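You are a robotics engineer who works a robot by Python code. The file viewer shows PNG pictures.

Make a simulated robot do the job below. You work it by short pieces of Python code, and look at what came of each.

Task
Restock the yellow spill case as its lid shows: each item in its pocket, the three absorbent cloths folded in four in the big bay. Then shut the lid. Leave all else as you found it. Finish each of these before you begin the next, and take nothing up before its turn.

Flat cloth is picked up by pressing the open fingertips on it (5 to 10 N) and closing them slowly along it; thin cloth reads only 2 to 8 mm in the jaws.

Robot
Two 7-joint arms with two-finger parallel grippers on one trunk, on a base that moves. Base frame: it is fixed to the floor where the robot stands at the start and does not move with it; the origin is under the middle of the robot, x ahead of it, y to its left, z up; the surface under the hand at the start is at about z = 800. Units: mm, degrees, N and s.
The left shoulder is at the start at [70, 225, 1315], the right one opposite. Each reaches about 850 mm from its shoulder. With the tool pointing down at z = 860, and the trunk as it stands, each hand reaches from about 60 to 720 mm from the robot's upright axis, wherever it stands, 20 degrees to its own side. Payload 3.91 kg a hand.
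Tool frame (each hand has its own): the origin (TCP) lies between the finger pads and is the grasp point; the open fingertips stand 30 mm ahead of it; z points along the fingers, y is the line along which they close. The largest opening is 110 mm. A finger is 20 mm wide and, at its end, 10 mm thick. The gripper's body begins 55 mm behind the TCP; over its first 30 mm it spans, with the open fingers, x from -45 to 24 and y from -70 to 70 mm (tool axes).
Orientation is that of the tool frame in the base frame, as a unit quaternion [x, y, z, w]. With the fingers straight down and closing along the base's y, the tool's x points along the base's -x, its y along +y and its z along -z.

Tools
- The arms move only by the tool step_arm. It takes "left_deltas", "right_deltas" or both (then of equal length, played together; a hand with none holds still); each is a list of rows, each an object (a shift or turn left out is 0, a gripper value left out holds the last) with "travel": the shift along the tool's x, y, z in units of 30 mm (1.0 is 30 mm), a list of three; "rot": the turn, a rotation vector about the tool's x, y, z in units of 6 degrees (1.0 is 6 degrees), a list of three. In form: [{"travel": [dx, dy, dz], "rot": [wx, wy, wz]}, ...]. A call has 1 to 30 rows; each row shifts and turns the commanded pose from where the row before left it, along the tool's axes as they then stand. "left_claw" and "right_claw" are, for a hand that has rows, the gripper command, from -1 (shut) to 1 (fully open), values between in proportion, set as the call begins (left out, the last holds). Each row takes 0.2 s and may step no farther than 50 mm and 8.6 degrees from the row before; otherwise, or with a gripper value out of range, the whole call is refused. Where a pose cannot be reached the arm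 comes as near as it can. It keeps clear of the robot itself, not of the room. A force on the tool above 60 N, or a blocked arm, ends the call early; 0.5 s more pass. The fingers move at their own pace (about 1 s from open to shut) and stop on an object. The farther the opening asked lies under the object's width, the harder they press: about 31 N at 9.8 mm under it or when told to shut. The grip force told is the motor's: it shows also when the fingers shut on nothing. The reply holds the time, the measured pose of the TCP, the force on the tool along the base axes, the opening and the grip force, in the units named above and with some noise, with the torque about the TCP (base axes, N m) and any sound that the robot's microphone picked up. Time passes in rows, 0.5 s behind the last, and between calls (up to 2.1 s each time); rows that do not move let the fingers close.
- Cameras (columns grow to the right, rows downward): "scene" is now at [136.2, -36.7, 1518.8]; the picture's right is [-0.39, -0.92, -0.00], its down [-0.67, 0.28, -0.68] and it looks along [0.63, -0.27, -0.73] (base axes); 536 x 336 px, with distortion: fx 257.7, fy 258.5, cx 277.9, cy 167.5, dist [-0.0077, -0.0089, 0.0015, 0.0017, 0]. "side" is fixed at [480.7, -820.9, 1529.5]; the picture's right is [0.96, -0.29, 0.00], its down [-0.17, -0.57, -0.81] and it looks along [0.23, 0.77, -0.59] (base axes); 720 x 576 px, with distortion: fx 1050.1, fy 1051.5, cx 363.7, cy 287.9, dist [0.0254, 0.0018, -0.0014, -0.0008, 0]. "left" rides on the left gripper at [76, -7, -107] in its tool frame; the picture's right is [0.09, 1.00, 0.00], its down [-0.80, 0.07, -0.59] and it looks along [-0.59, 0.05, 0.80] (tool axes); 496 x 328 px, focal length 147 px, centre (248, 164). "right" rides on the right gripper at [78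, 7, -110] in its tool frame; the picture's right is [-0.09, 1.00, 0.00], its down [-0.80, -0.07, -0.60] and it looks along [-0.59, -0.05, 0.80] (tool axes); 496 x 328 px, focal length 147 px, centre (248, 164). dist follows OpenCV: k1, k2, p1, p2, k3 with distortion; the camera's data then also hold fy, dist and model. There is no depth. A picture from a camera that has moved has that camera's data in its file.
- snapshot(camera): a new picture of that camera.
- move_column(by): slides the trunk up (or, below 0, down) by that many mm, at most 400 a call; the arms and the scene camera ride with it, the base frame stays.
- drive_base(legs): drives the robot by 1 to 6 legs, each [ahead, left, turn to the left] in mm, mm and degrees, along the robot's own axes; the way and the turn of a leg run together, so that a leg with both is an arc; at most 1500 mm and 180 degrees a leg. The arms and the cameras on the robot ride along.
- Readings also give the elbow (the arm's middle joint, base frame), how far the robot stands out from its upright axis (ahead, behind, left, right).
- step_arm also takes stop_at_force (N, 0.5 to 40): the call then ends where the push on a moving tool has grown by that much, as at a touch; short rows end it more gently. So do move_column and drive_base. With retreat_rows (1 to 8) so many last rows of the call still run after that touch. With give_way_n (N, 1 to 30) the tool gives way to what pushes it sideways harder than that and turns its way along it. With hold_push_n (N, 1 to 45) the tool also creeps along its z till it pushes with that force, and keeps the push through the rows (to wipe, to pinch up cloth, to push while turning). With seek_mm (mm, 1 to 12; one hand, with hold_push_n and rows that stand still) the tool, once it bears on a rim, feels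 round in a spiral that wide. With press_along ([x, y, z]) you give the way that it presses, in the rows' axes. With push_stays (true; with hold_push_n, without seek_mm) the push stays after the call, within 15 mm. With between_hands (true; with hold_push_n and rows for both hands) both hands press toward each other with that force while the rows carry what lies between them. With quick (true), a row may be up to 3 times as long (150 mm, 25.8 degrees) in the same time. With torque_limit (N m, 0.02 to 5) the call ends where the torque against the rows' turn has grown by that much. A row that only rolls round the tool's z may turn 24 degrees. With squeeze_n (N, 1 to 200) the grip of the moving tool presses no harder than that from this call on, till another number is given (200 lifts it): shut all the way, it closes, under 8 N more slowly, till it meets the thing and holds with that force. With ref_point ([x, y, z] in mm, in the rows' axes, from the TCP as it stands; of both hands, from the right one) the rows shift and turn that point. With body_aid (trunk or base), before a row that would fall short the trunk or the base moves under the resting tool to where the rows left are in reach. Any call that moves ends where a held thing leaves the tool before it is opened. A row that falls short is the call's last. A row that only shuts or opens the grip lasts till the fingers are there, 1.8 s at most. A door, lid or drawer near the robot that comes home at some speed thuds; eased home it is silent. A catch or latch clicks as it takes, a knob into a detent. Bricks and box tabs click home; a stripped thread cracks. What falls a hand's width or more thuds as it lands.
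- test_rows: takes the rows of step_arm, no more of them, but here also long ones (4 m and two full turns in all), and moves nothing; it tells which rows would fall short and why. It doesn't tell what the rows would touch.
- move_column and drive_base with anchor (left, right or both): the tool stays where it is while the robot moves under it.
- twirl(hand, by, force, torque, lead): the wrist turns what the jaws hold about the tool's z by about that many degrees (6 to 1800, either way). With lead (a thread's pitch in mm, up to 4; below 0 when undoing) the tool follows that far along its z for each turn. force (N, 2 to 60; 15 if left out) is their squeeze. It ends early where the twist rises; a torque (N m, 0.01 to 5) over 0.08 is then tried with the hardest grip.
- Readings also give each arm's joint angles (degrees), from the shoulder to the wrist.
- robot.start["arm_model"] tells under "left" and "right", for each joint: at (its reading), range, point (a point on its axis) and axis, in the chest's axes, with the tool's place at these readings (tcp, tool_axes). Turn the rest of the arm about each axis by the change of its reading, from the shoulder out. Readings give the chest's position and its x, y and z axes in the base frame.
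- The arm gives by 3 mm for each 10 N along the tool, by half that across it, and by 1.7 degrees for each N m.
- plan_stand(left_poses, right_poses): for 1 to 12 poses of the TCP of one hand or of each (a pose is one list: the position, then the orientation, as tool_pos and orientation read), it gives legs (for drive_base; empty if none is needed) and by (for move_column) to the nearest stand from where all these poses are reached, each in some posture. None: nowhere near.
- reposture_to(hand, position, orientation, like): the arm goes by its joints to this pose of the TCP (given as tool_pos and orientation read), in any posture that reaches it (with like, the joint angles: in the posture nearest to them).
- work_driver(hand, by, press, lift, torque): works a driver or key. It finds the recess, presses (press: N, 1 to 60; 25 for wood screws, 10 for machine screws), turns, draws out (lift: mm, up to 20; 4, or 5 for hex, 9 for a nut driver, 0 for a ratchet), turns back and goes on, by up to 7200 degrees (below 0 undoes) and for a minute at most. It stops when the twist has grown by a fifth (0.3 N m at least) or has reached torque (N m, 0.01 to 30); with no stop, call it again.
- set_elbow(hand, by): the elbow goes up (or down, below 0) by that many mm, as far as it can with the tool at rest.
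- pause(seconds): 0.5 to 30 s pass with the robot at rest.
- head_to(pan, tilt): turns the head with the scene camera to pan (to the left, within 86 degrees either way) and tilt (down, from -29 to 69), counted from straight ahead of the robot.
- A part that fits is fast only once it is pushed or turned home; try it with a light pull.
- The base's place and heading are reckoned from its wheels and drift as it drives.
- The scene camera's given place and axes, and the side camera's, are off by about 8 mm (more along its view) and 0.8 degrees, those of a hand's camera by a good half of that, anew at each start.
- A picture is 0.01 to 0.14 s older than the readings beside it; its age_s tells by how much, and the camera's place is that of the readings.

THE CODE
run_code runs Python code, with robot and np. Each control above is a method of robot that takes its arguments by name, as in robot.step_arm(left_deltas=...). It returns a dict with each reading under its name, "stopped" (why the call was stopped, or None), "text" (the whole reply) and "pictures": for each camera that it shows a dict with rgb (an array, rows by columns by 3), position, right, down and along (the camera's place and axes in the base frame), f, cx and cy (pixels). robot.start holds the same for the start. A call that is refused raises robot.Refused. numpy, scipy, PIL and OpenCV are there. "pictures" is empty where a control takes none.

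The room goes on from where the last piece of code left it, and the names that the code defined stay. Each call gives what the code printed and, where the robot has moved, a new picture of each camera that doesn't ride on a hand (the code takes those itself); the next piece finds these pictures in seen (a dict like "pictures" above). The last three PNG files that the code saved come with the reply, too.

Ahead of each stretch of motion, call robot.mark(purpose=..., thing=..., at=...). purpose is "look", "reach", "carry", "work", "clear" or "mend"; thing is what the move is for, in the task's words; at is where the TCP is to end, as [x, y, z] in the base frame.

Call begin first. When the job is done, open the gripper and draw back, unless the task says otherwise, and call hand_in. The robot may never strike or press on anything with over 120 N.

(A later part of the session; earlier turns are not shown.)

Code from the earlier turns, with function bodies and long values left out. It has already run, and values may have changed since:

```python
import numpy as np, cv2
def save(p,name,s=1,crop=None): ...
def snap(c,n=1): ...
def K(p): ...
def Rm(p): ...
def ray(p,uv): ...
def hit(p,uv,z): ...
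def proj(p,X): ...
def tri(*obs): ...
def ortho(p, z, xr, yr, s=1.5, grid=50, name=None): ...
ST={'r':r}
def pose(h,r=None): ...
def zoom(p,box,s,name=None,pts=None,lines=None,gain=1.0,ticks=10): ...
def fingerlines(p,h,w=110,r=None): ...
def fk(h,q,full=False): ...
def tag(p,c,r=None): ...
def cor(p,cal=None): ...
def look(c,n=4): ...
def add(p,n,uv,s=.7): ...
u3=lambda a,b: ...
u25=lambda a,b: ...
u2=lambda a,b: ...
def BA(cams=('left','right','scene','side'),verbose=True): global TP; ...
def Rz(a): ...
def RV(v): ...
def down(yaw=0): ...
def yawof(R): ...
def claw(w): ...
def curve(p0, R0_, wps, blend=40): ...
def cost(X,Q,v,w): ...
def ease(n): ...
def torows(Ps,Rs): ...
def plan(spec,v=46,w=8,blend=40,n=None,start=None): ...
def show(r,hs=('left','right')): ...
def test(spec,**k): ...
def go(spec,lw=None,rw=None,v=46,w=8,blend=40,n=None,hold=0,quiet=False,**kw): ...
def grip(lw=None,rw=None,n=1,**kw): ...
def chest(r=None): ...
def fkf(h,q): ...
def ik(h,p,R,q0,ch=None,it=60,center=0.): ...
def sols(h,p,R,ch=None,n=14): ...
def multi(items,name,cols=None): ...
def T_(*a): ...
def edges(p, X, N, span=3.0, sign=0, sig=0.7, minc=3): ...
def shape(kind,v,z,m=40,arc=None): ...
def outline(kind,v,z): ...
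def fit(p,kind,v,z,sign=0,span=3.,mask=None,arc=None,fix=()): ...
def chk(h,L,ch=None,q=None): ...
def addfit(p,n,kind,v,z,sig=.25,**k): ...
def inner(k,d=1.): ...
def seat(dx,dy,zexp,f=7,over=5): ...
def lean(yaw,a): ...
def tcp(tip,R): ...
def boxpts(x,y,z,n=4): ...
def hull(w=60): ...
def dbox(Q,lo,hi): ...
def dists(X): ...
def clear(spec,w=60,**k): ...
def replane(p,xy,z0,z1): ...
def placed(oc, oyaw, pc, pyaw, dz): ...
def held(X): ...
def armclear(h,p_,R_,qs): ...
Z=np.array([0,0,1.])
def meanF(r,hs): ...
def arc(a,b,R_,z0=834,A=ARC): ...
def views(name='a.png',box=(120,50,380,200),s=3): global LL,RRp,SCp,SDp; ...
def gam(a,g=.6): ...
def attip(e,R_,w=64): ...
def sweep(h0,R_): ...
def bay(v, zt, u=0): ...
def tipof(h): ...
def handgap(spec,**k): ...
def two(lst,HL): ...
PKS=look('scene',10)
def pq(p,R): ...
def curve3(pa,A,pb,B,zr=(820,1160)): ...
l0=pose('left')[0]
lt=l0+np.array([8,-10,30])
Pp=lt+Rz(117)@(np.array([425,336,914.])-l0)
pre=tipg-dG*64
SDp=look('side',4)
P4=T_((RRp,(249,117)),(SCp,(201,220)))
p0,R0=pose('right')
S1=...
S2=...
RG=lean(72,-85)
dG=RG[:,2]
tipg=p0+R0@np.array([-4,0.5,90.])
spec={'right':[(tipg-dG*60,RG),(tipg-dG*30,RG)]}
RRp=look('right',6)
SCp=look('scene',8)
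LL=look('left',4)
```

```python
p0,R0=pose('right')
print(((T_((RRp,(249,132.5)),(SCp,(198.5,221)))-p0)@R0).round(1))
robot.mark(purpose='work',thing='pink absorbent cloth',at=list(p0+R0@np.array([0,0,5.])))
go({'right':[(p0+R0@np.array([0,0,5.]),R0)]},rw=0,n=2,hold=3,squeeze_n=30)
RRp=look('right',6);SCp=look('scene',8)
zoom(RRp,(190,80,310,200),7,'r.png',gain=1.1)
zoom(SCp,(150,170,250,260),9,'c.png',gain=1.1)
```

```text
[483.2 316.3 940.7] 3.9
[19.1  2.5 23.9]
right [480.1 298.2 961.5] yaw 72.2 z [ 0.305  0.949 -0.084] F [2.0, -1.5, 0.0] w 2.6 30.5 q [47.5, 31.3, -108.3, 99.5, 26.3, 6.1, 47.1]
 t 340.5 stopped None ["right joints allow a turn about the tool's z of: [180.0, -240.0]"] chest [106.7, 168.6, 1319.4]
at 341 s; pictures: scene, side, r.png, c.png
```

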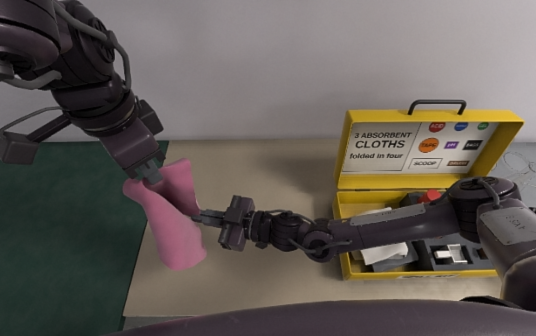

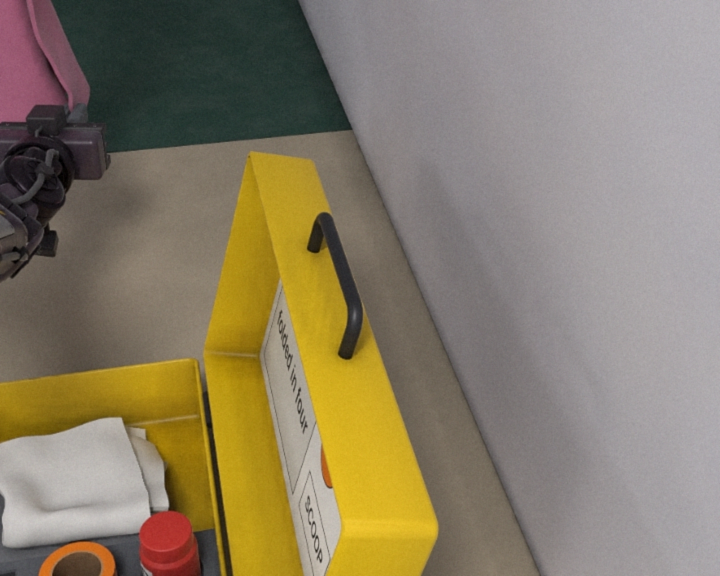

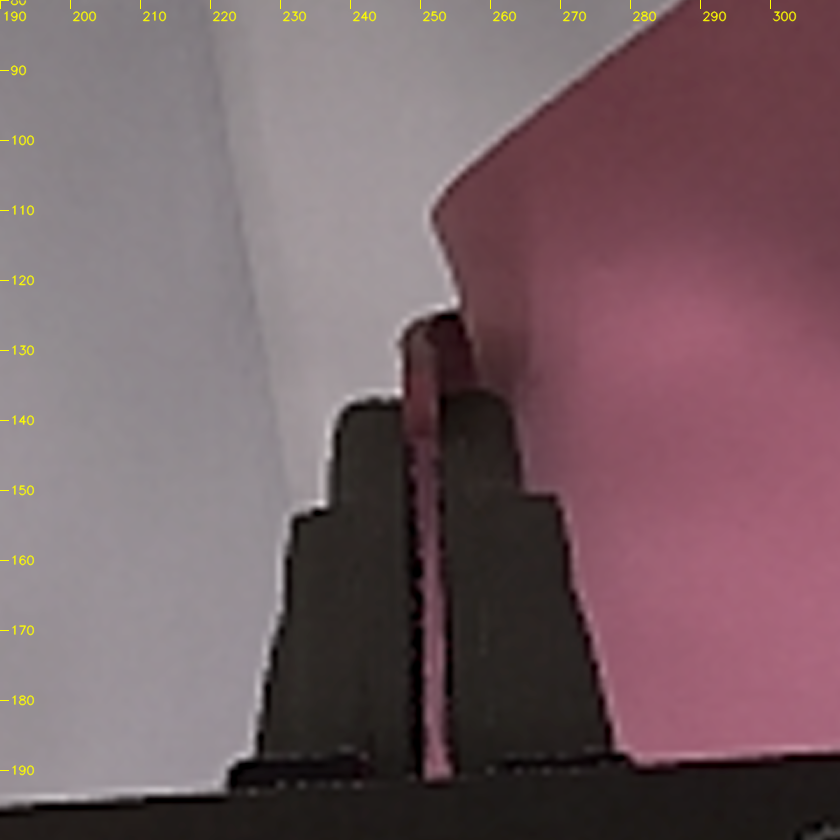

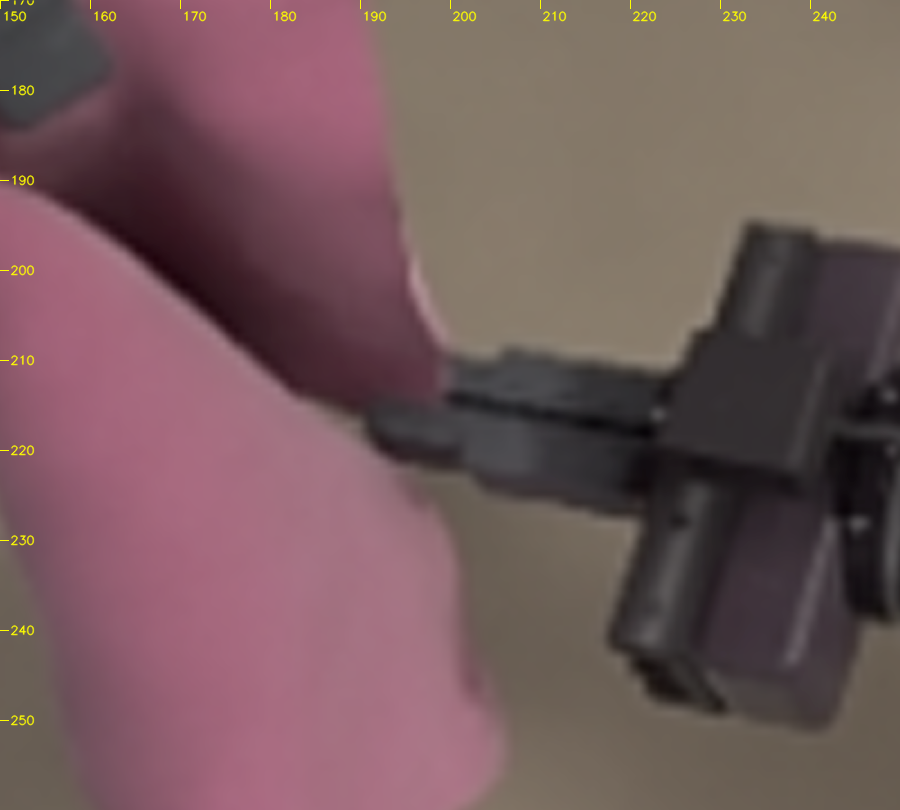

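```python
def tp(t,R): return (np.array(t,float)-30*R[:,2],R)
spec={'left':[tp((470,385,1150),lean(290,-35)),tp((478,402,1098),lean(275,-65)),tp((480,357,1030),lean(270,-80))],
      'right':[tp((485,252,1012),lean(80,-48)),tp((480,208,1098),lean(88,-15)),tp((480,230,1180),lean(90,5))]}
test(spec);clear(spec,w=6);handgap(spec)
rows,tr=plan(spec,v=30,w=7,blend=50)
tl=tr['left'][0]+30*tr['left'][1][:,:,2];trr=tr['right'][0]+30*tr['right'][1][:,:,2]
print(np.linalg.norm(tl-trr,axis=1).round(0))
back={'left':spec['left']+[tp((480,400,990),lean(270,-82)),tp((480,400,960),lean(270,-82))]}
test(back)
print([hit(PKS,uv,800).round(0) for uv in [(45,322),(110,322),(140,322),(5,310)]])
chk('left',[(str(i),*x) for i,x in enumerate(back['left'])],None,np.array([145.5,42.5,-120.3,129.6,-72.9,36.2,118.4]))
```

```text
13 rows: every row is in reach
left 13 rows; clearance {'lid': (393, 'body', 0), 'case': (423, 'finger', 13), 'wall': (300, 'body', 0), 'bottles': (609, 'body', 0)}
right 13 rows; clearance {'lid': (154, 'wrist', 2), 'case': (108, 'wrist', 0), 'wall': (283, 'body', 10), 'bottles': (302, 'wrist', 2)}
gap between hands [164. 155. 144. 139. 138. 139. 142. 147. 155. 161. 163. 161. 169. 181.]
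[209. 202. 193. 187. 184. 181. 180. 178. 177. 177. 178. 179. 178. 178.
 187. 197.]
14 rows: every row is in reach
[array([267., 836., 800.]), array([254., 676., 800.]), array([248., 603., 800.]), array([302., 950., 800.])]
0 [ 98.  93. -79. 136. -69.  27.  72.] err 0.0 margin 8 [ 172.  697. 1322.]
1 [ 80.  97. -94. 116. -40.  52.  40.] err 0.0 margin 28 [ 154.  697. 1320.]
2 [ 58.  82. -95. 105. -16.  61.  39.] err 0.0 margin 39 [ 220.  691. 1285.]
3 [ 54.  79. -97.  93. -14.  70.  34.] err 0.0 margin 45 [ 232.  687. 1271.]
4 [ 52.  75. -99.  88. -11.  71.  34.] err 0.0 margin 44 [ 246.  681. 1256.]
at 341 s; pictures: scene, side
```

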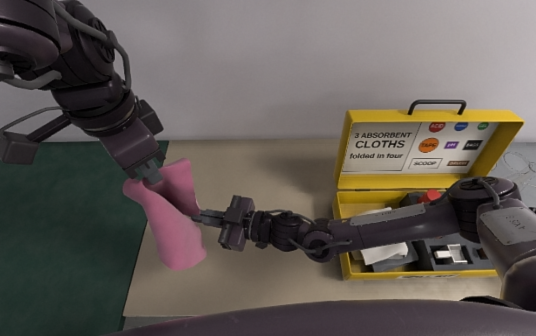

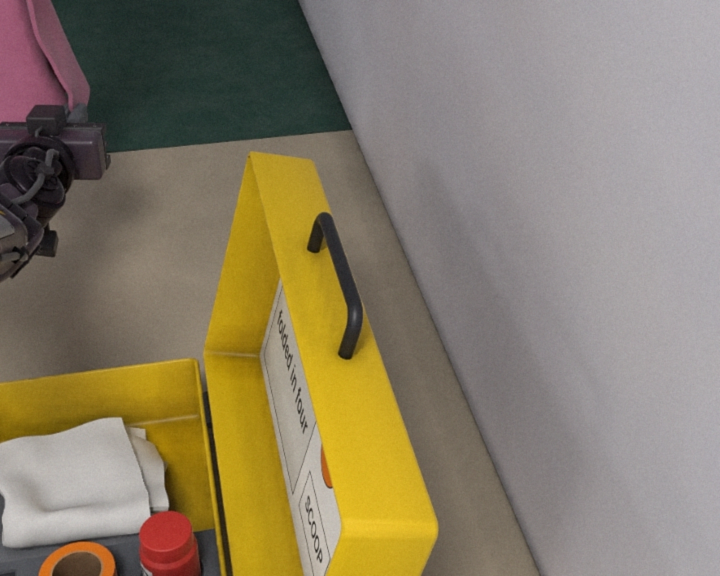

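```python
robot.mark(purpose='work',thing='pink absorbent cloth',at=[480,230,1210])
go(spec,v=30,w=7,blend=50)
LL=look('left',5);RRp=look('right',4);SDp=look('side',4);SCp=look('scene',6)
zoom(LL,(150,30,350,200),4.5,'l.png',gain=1.1)
zoom(SCp,(110,130,290,290),5.5,'c.png',gain=1.1)
zoom(SDp,(0,0,180,260),3.5,'s.png')
```

```text
left [ 480.1  386.2 1035.8] yaw -89.9 z [ 0.003 -0.985 -0.175] F [-0.5, -0.9, 3.7] w 3.8 31.5 q [84.8, 82.1, -125.0, 106.0, -6.8, 60.9, 43.7]
right [ 480.1  232.9 1209.4] yaw 89.9 z [-0.001 -0.089 -0.996] F [-0.1, 2.1, 0.0] w 2.6 31.4 q [136.2, -1.7, -106.9, 97.9, -70.9, 43.9, 98.4]
 t 345.0 stopped None ["left joints allow a turn about the tool's z of: [220.0, -130.0]", "right joints allow a turn about the tool's z of: [80.0, -240.0]"] chest [106.7, 170.6, 1319.5]
at 349 s; pictures: scene, side, l.png, c.png, s.png
```

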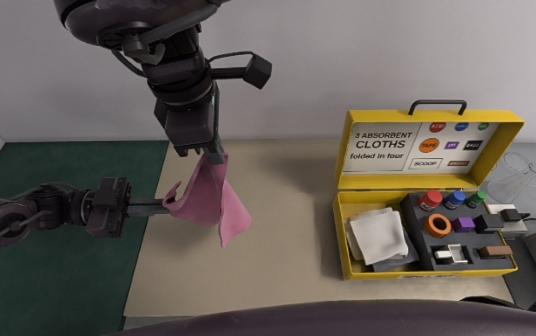

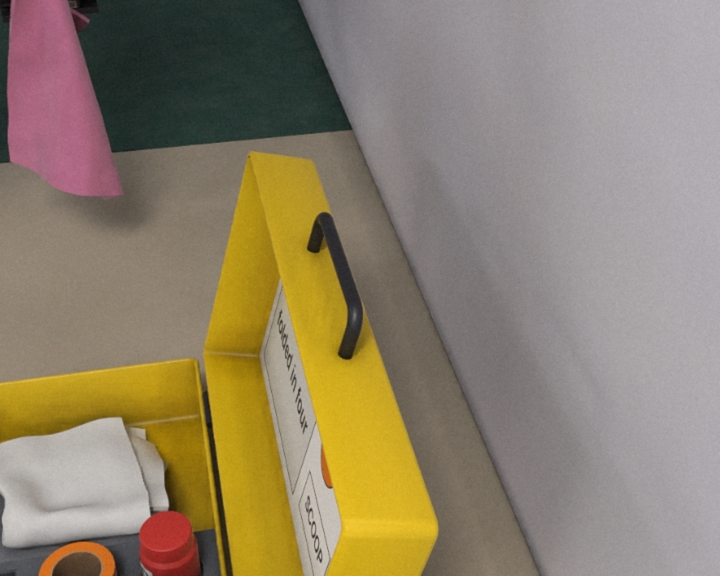

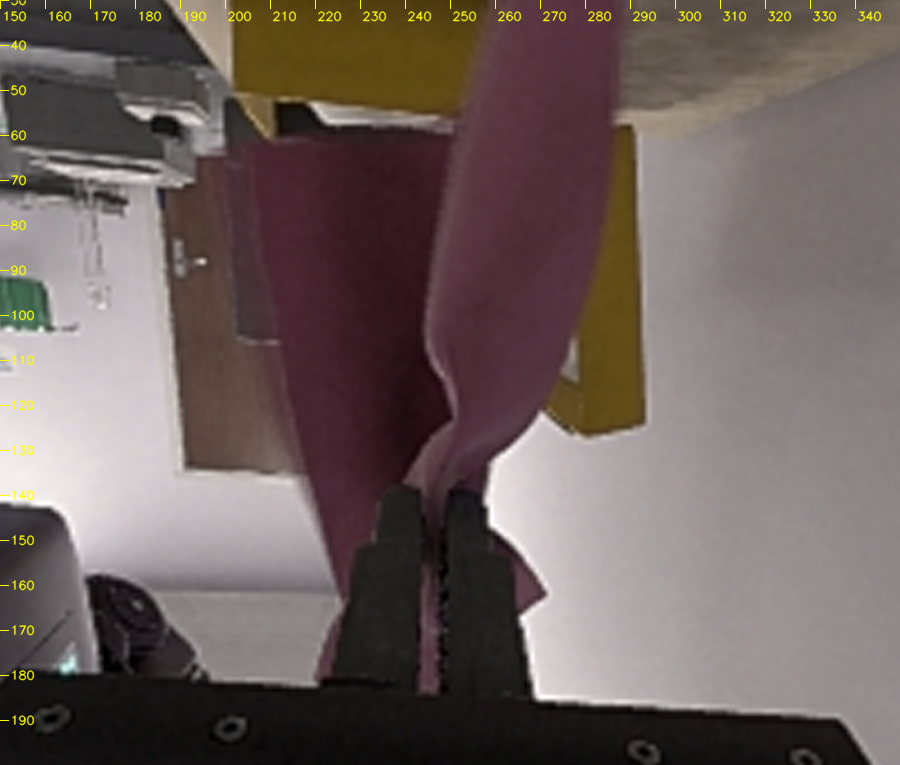

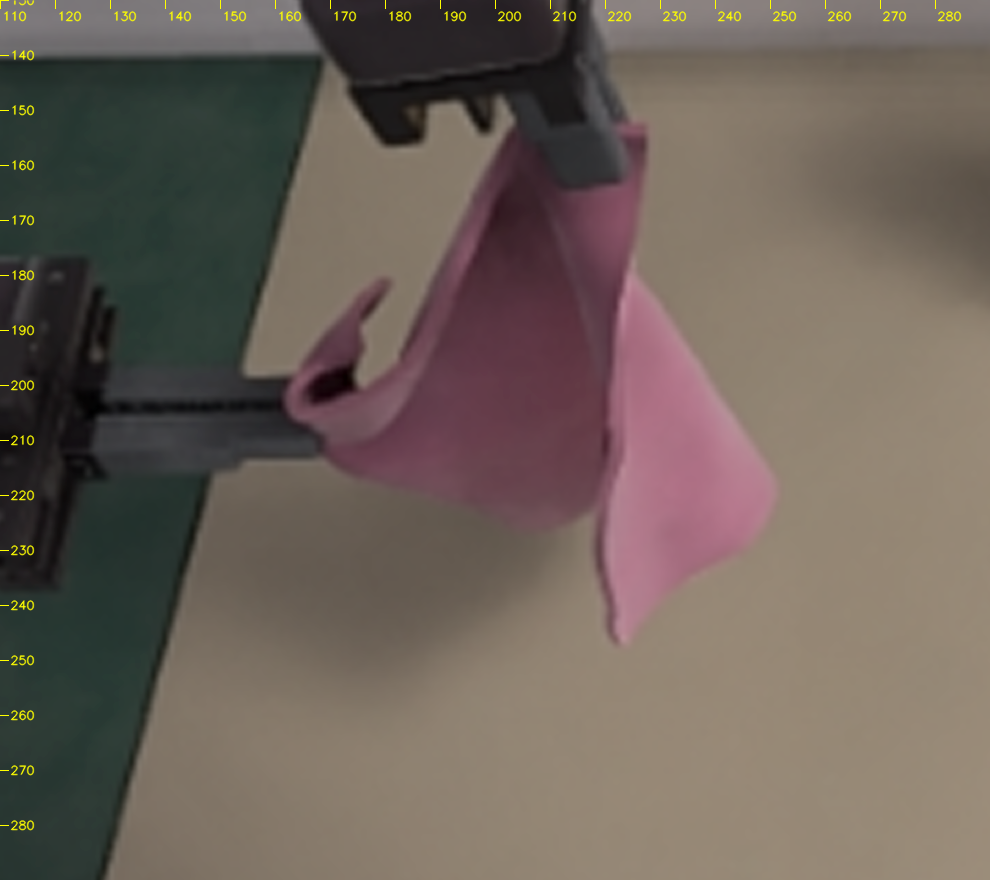

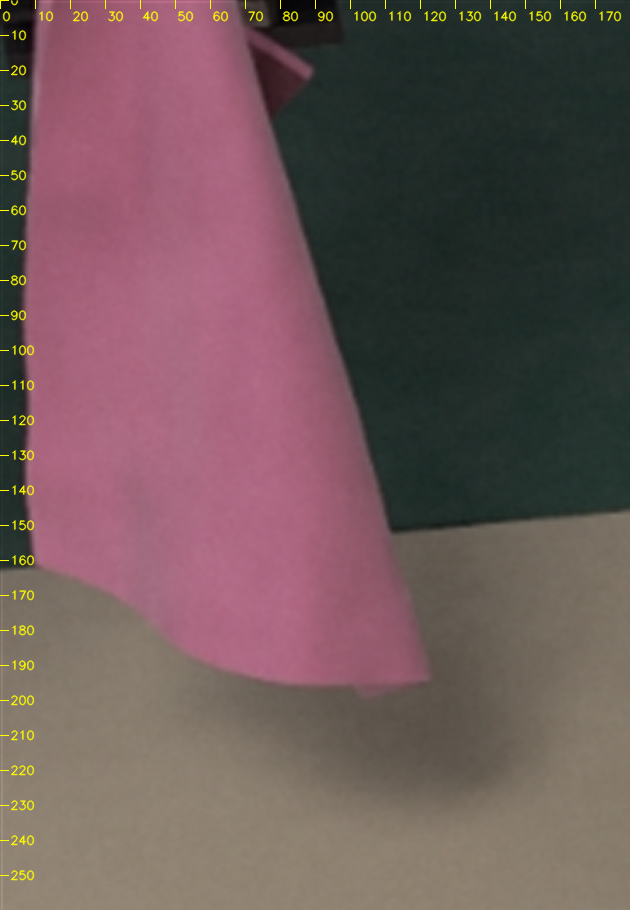

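```python
robot.mark(purpose='clear',thing='pink absorbent cloth',at=[480,440,975])
go({'left':[tp((480,342,1018),lean(270,-81))]},lw=44,n=4,quiet=True)
go({'left':[tp((480,385,1005),lean(270,-82)),tp((480,410,970),lean(270,-82))]},v=24,blend=25,hold=3)
LL=look('left',6);RRp=look('right',4);SDp=look('side',4);SCp=look('scene',8)
zoom(LL,(170,40,330,200),5.5,'l.png',gain=1.3)
zoom(SCp,(130,140,280,280),6,'c.png',gain=1.1)
zoom(SDp,(0,0,180,260),3.5,'s.png')
```

```text
left [479.1 439.2 974. ] yaw -89.8 z [ 0.003 -0.991 -0.135] F [1.9, -1.9, 5.1] w 43.8 0.1 q [69.7, 75.8, -122.1, 89.9, 8.2, 71.6, 46.5]
 t 352.5 stopped None ["left joints allow a turn about the tool's z of: [240.0, -180.0]"] chest [106.8, 171.1, 1319.5]
at 360 s; pictures: scene, side, l.png, c.png, s.png
```

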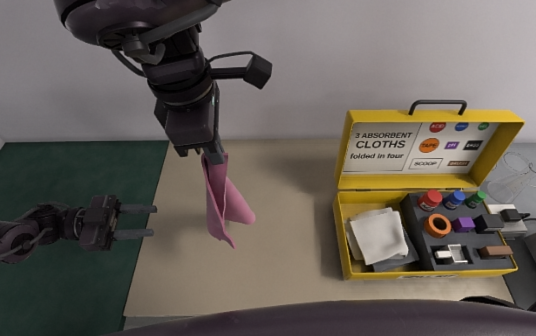

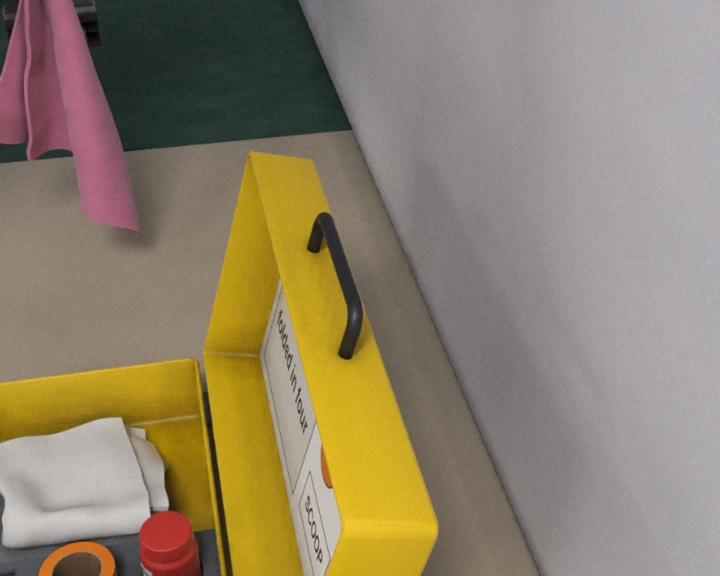

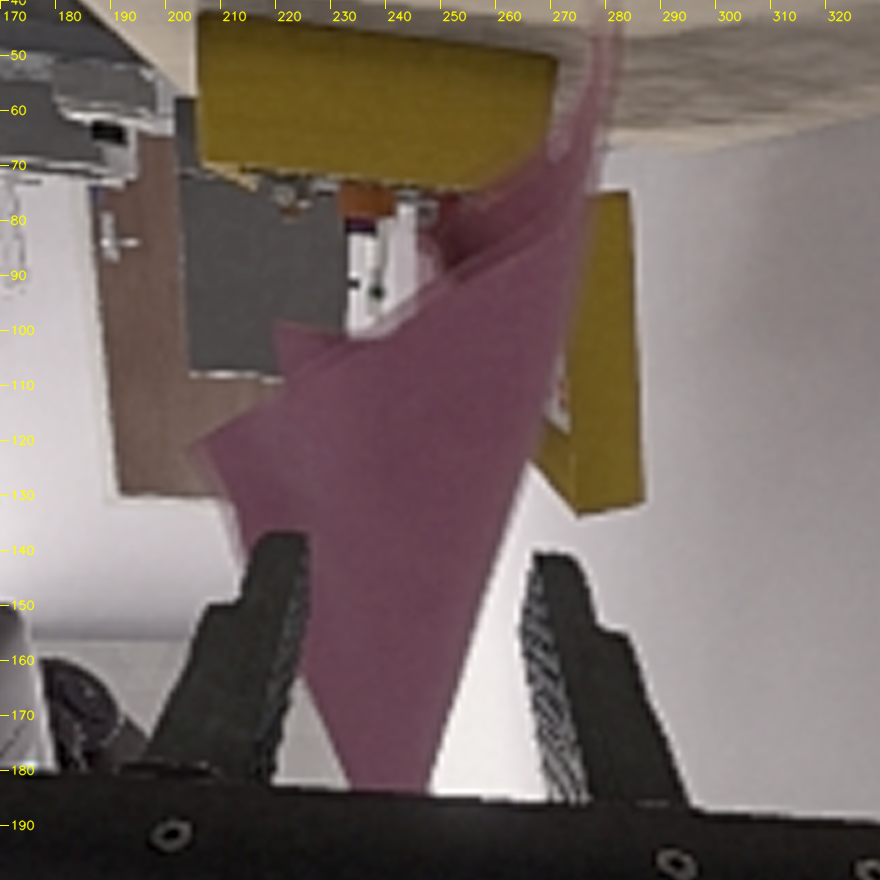

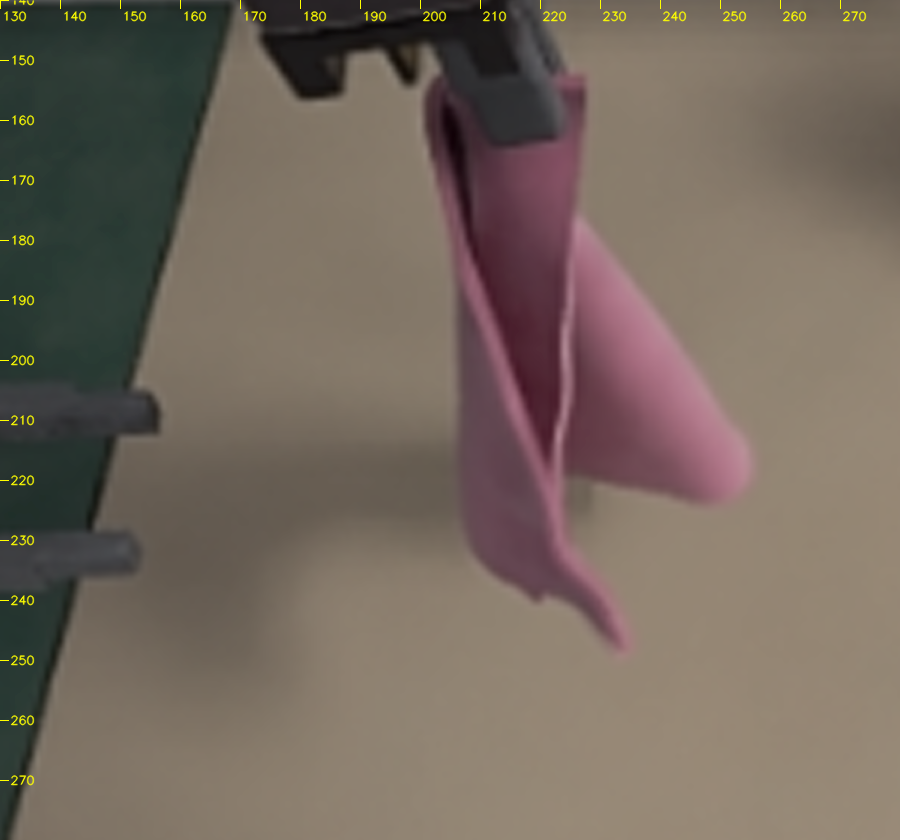

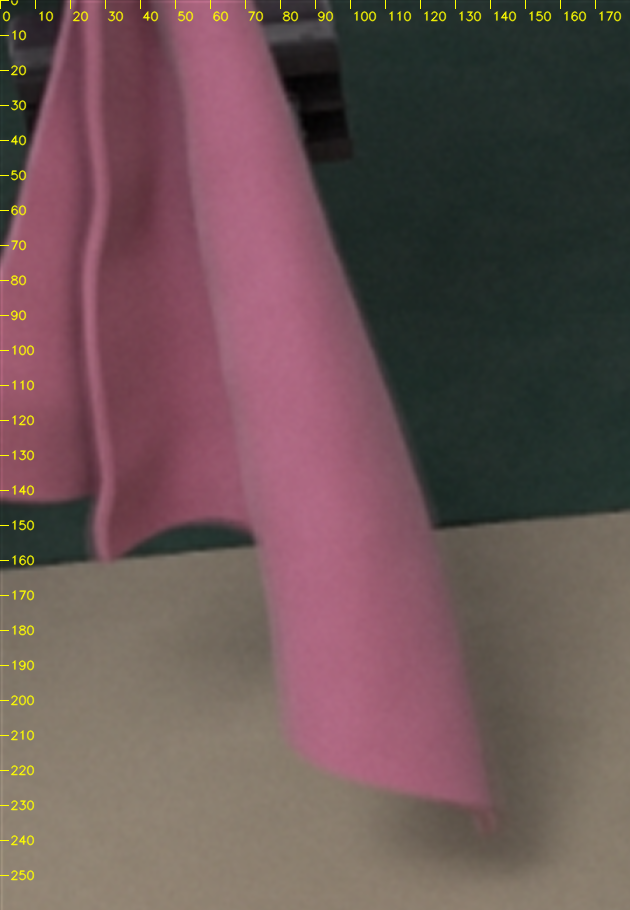

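```python
LL=look('left',6);RRp=look('right',6);SDp=look('side',3);SCp=look('scene',8)
zoom(LL,(185,60,295,190),7,'l.png',gain=1.4)
zoom(SCp,(190,190,270,260),12,'c.png',gain=1.1)
zoom(RRp,(200,60,320,160),8,'r.png',gain=1.1)
print(pose('right'))
```

```text
(array([ 480.2,  233.4, 1209.4]), array([[-1.41270757e-03, -9.99999000e-01, -6.19871687e-05],
       [-9.96155796e-01,  1.41270757e-03, -8.75878693e-02],
       [ 8.75878693e-02, -6.19871687e-05, -9.96156796e-01]]))
at 360 s; pictures: l.png, c.png, r.png
```

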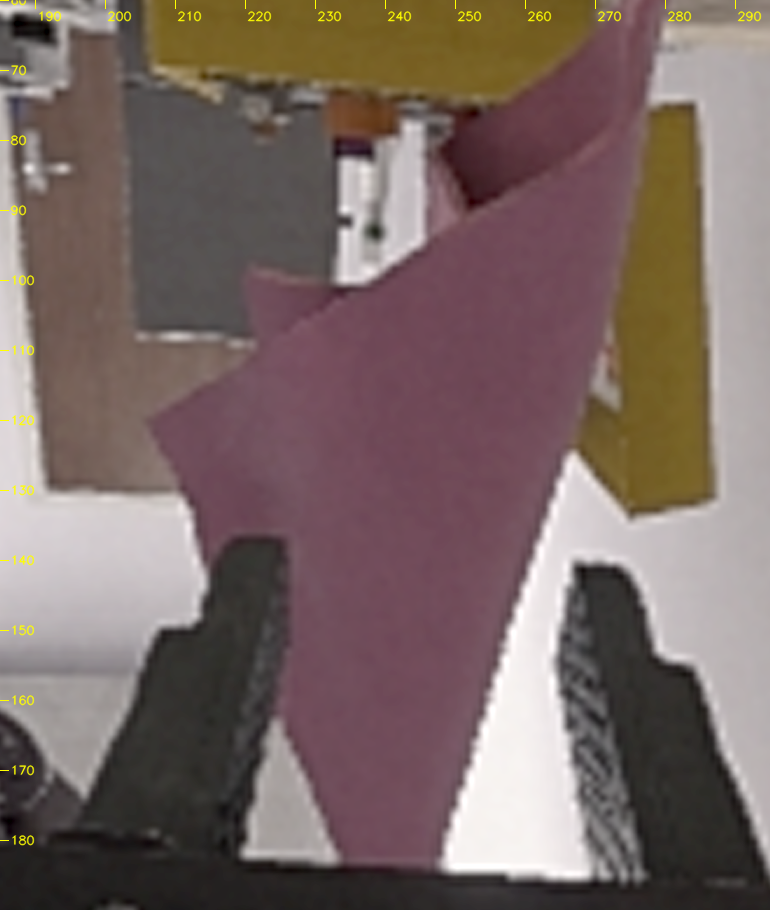

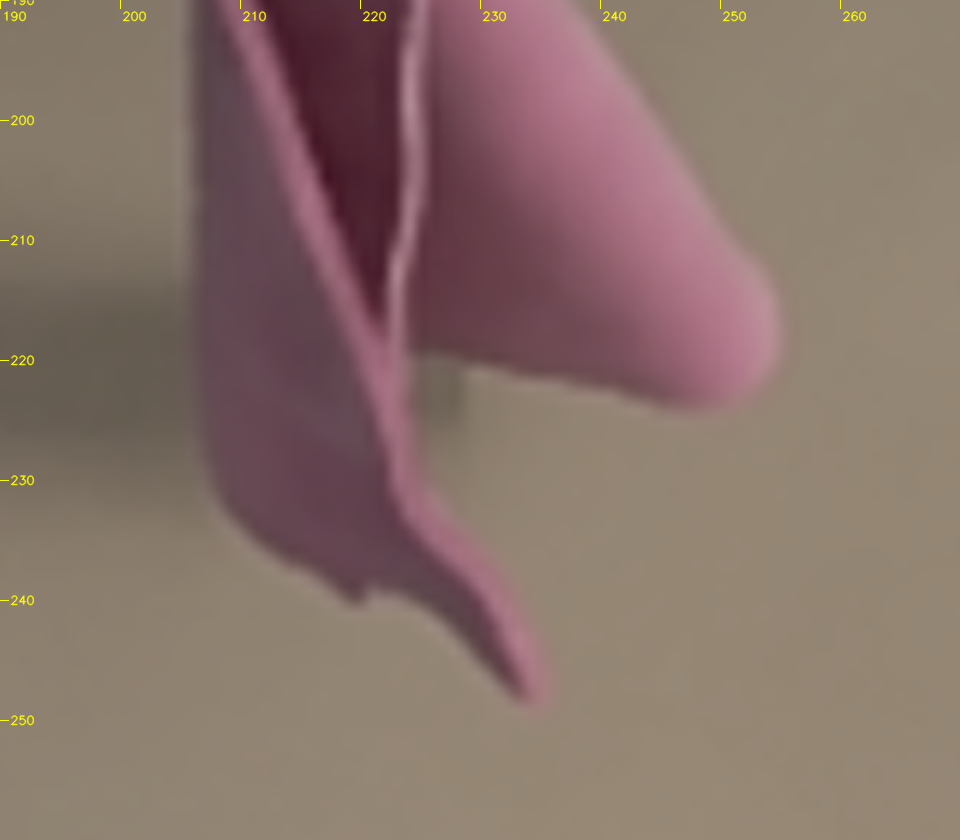

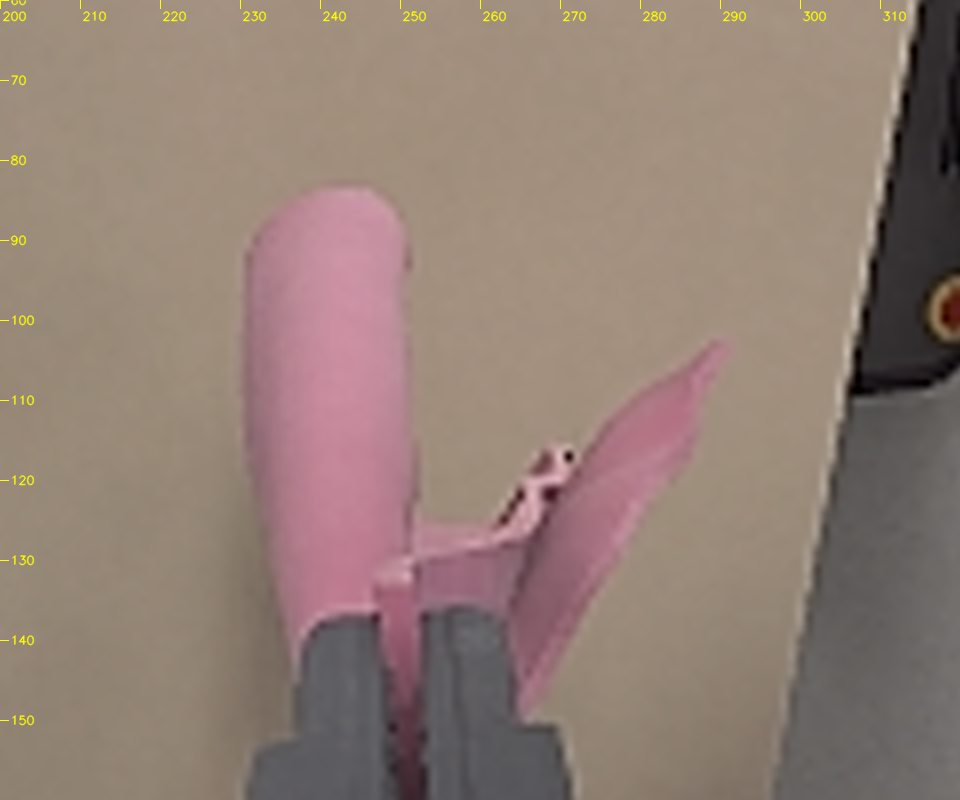

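```python
P1n=T_((LL,(206,120)),(SCp,(234.5,249)),(RRp,(291,102.5)))
P3n=T_((LL,(220,98.5)),(SCp,(219.7,240)),(SDp,(29,160)))
print('side');S1=curve3(SCp,[(231,239),(227,235),(223.5,230),(221,220)],LL,[(206,120),(211,130),(214,141),(224,161),(233,182)])
print('bottom');S2=curve3(SCp,[(230,245.5),(226,241),(222,238.8),(215,236.5),(209,232)],LL,[(206,120),(221,110),(226,106),(238,100),(252,90),(272,79)])
ql=np.array(ST['r']['left_joint angles']);qr=np.array(ST['r']['right_joint angles'])
for yw in (10,0,-10,-20,-40): chk('right',[(str(yw),np.array([500,250,1210.]),down(yw))],None,qr)
for hd in (270,290,305,320,335):
    chk('left',[(str(hd),*tp((460,320,975),lean(hd,-85)))],None,ql)
```

```text
[392.6 229.2 986.8] 0.6
[428.9 268.8 936. ] 1.6
side
(231, 239) [ 404.  233. 1012.] res 0.1 [212. 132.]
(227, 235) [ 409.  239. 1024.] res 0.1 [213. 138.]
(223.5, 230) [ 415.  244. 1038.] res 0.0 [216. 144.]
(221, 220) [ 426.  245. 1060.] res 0.2 [220. 153.]
bottom
(230, 245.5) [402. 240. 980.] res 0.1 [209. 118.]
(226, 241) [416. 250. 969.] res 0.1 [215. 114.]
(222, 238.8) [424. 260. 962.] res 0.1 [218. 112.]
(215, 236.5) [433. 277. 954.] res 0.1 [222. 110.]
(209, 232) [450. 293. 942.] res 0.1 [230. 104.]
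10 [ 128.    0. -102.   92.  -76.   37.  172.] err 2.7 margin 0 [ 412.  -32. 1501.]
0 [121.   1. -95.  90. -84.  31. 172.] err 27.8 margin 0 [ 430.  -34. 1476.]
-10 [118.   1. -92.  90. -84.  28. 172.] err 78.3 margin 0 [ 437.  -34. 1463.]
-20 [117.   1. -90.  90. -84.  26. 172.] err 119.3 margin 0 [ 440.  -34. 1457.]
-40 [115.   1. -88.  90. -84.  23. 172.] err 191.9 margin 0 [ 444.  -34. 1450.]
270 [ 46.  74. -94. 100.  -5.  60.  38.] err 0.0 margin 44 [ 243.  681. 1245.]
290 [ 31.  80. -92. 111.  20.  43.  46.] err 0.0 margin 33 [ 207.  691. 1256.]
305 [ 21.  80. -91. 117.  36.  29.  46.] err 0.0 margin 27 [ 195.  691. 1251.]
320 [  8.  76. -86. 121.  49.  17.  40.] err 0.0 margin 23 [ 184.  684. 1226.]
335 [-17.  65. -66. 124.  55.  10.  29.] err 0.0 margin 20 [ 137.  663. 1179.]
at 360 s; pictures: none, as the robot has not moved
```

```python
r0,RR0=pose('right')
ang=-95
rt=np.array([540,150,1210.]);Pp=rt+Rz(ang)@(P1n-r0);print(Pp)
RGl=lean(45+ang+360,-62);dG=RGl[:,2]
tipg=Pp-RGl[:,0]*13+dG*18
print(dG,RGl[:,0],tipg)
spec={'right':[(rt,Rz(ang)@RR0)],'left':[tp(tipg-dG*63,RGl)]}
test(spec);clear(spec,w=40);handgap(spec)
test({'left':spec['left']+[tp(tipg,RGl)]})
```

```text
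[543.45082533 237.63270967 987.4       ]
[ 0.56754777 -0.6763771  -0.46947156] [-0.3017705   0.35963608 -0.88294759] [557.58970179 220.78265286 990.42783058]
14 rows: every row is in reach
right 14 rows; clearance {'lid': (208, 'finger', 14), 'case': (346, 'finger', 14), 'wall': (210, 'wrist', 14), 'bottles': (460, 'finger', 14)}
left 14 rows; clearance {'lid': (307, 'finger', 14), 'case': (319, 'finger', 14), 'wall': (294, 'finger', 14), 'bottles': (509, 'finger', 14)}
gap between hands [260. 254. 245. 236. 227. 219. 211. 204. 198. 191. 180. 170. 161. 154.
 150.]
9 rows: every row is in reach
at 360 s; pictures: scene, side
```

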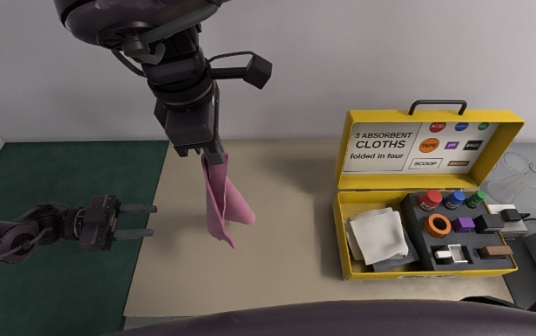

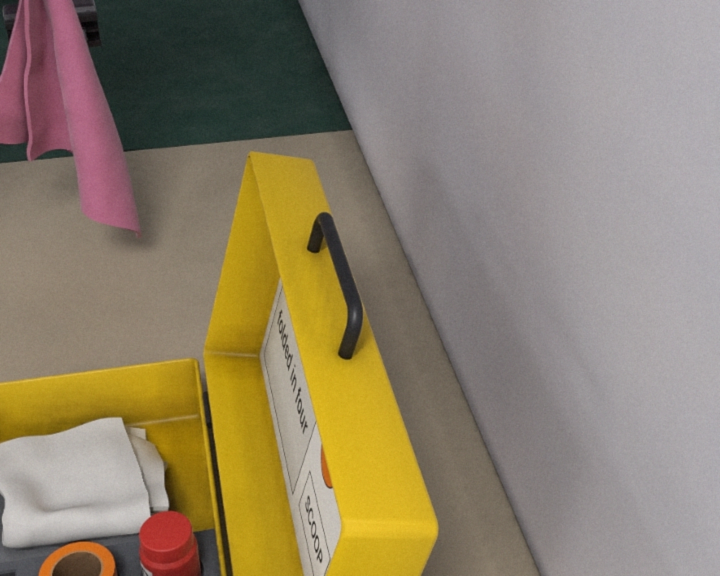

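```python
robot.mark(purpose='reach',thing='pink absorbent cloth',at=list(tipg-dG*30))
go(spec,lw=36,v=28,w=6.5,hold=3)
_=look('left',1)
LL=look('left',6);RRp=look('right',6);SDp=look('side',3);SCp=look('scene',8)
print(proj(LL,Pp),proj(SCp,Pp),proj(SDp,Pp),proj(RRp,Pp))
zoom(LL,(185,60,315,190),7,'l.png',gain=1.4)
zoom(SCp,(200,130,310,230),8,'c.png',gain=1.1)
zoom(RRp,(200,60,320,160),7,'r.png',gain=1.1)
```

```text
right [ 540.7  149.8 1209.6] yaw -5.0 z [-0.088  0.008 -0.996] F [1.3, -0.3, 1.8] w 2.6 31.5 q [125.0, 14.7, -104.8, 94.9, -82.7, 38.1, 172.9]
left [ 505.2  283.9 1034. ] yaw -50.1 z [ 0.566 -0.678 -0.47 ] F [-1.4, -0.2, 2.6] w 36.0 0.1 q [73.4, 80.5, -116.6, 134.6, 5.3, -10.5, 60.7]
 t 363.9 stopped None ["left joints allow a turn about the tool's z of: [230.0, -110.0]", "right joints allow a turn about the tool's z of: [0.0, -360.0]"] chest [106.8, 169.9, 1319.6]
[246.75164962 120.53438276] [230.06107072 184.53411998] [132.80460022 116.31960861] [291.49846136 102.15012051]
at 367 s; pictures: scene, side, l.png, c.png, r.png
```

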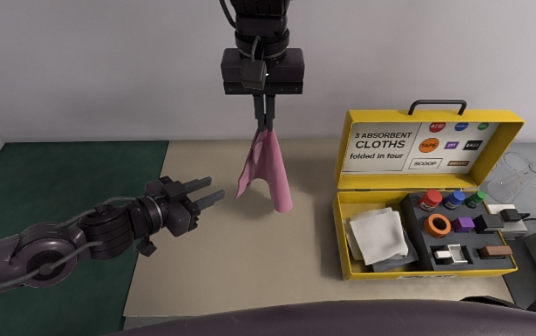

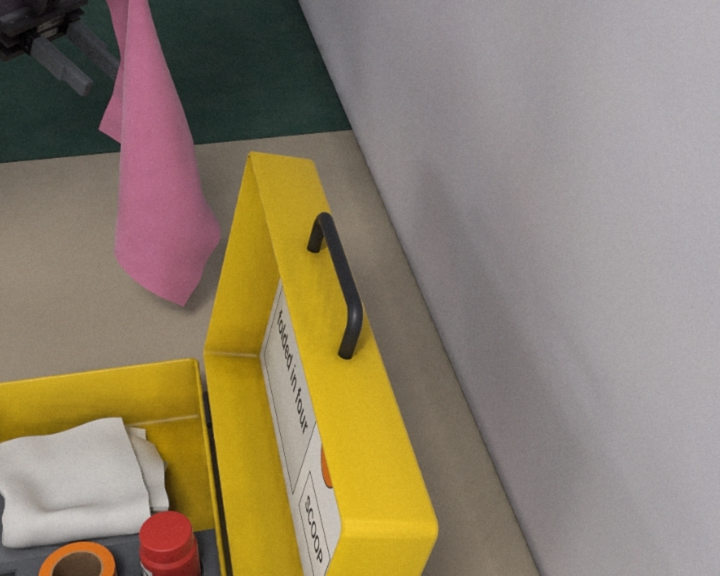

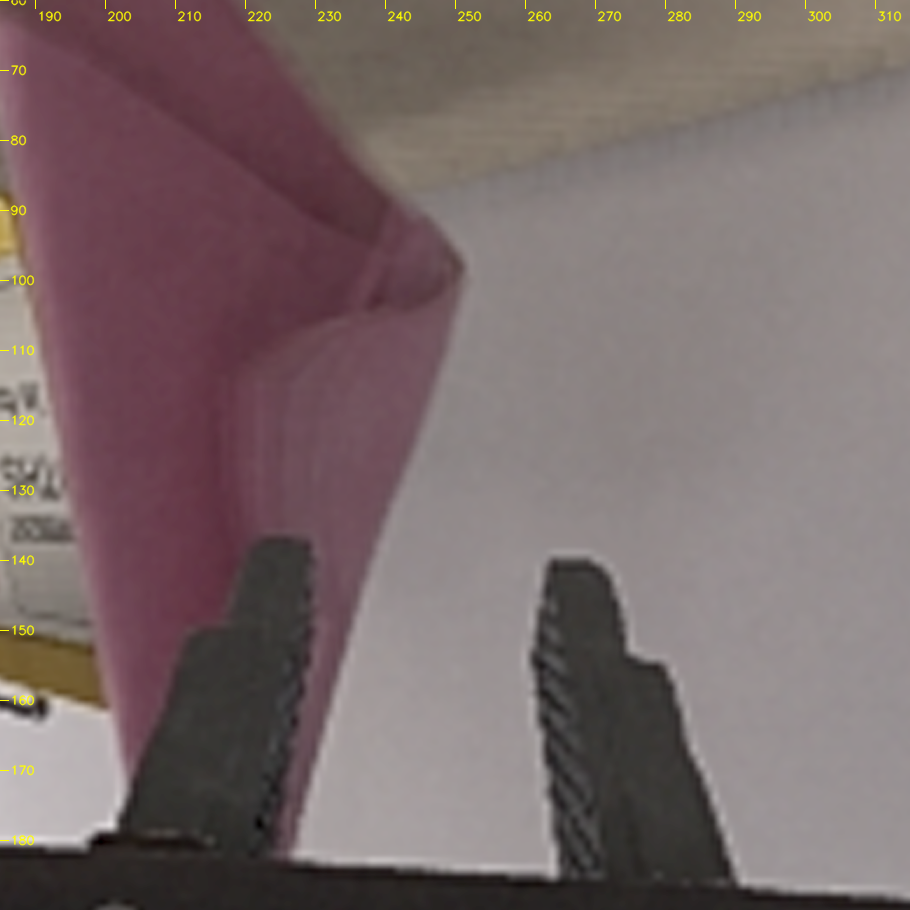

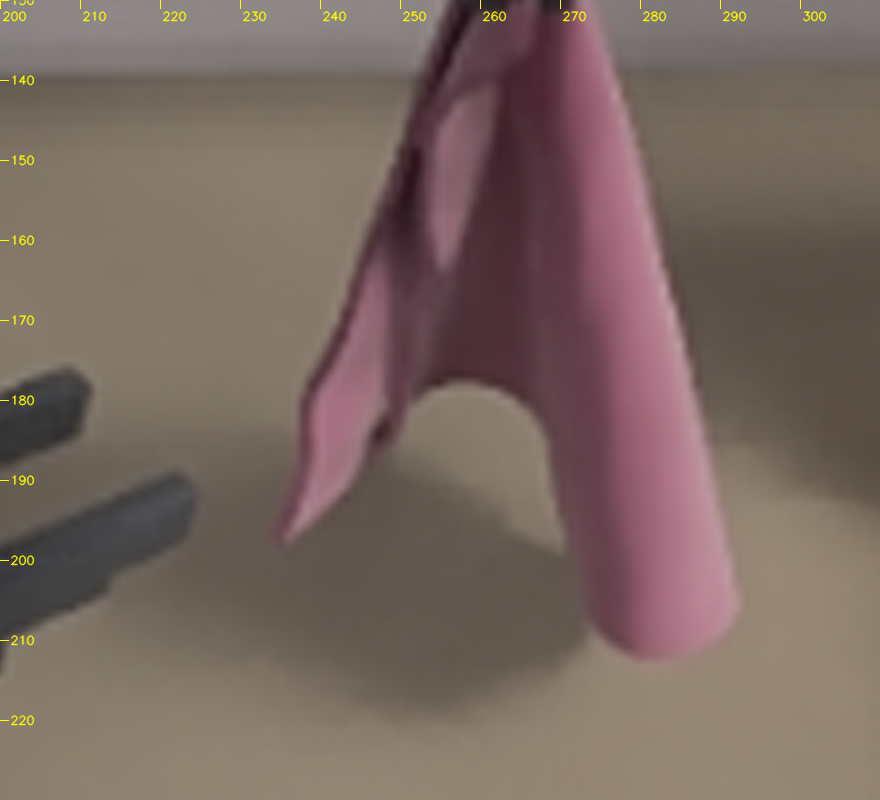

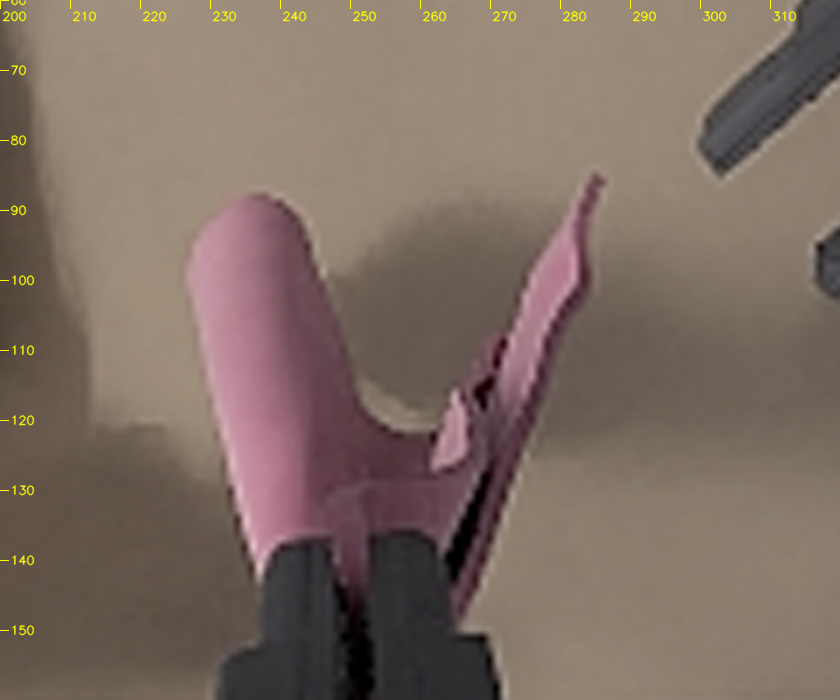

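```python
LL=look('left',6);RRp=look('right',6);SDp=look('side',3);SCp=look('scene',8)
P1n=T_((SCp,(235,198)),(RRp,(285.5,85)),(SDp,(99,128)))
print(proj(LL,P1n))
print('side');S1=curve3(SCp,[(236.5,190),(238,180),(242,170),(247,158)],SDp,[(99,128),(108,108),(114,85),(121,60),(127,30)])
print('bottom');S2=curve3(SCp,[(239,195),(243,191),(246,187)],SDp,[(99,128),(110,136),(120,143),(135,153)])
zoom(SDp,(70,20,170,170),6,'s.png')
zoom(SCp,(200,130,310,230),8,'c.png',gain=1.1)
zoom(RRp,(230,60,320,160),7,'r.png',gain=1.1)
```

```text
[507.9 227.  984.6] 1.7
[219.52804573 114.04132703]
side
(236.5, 190) [ 517.  221. 1006.] res 0.2 [107. 110.]
(238, 180) [ 526.  214. 1033.] res 0.2 [113.  89.]
(242, 170) [ 534.  202. 1060.] res 0.3 [118.  69.]
(247, 158) [ 542.  188. 1090.] res 0.3 [124.  46.]
bottom
(239, 195) [524. 219. 968.] res 0.1 [119. 142.]
(243, 191) [539. 210. 958.] res 0.6 [136. 153.]
(246, 187) [545. 202. 967.] res 7.1 [140. 148.]
at 367 s; pictures: s.png, c.png, r.png
```

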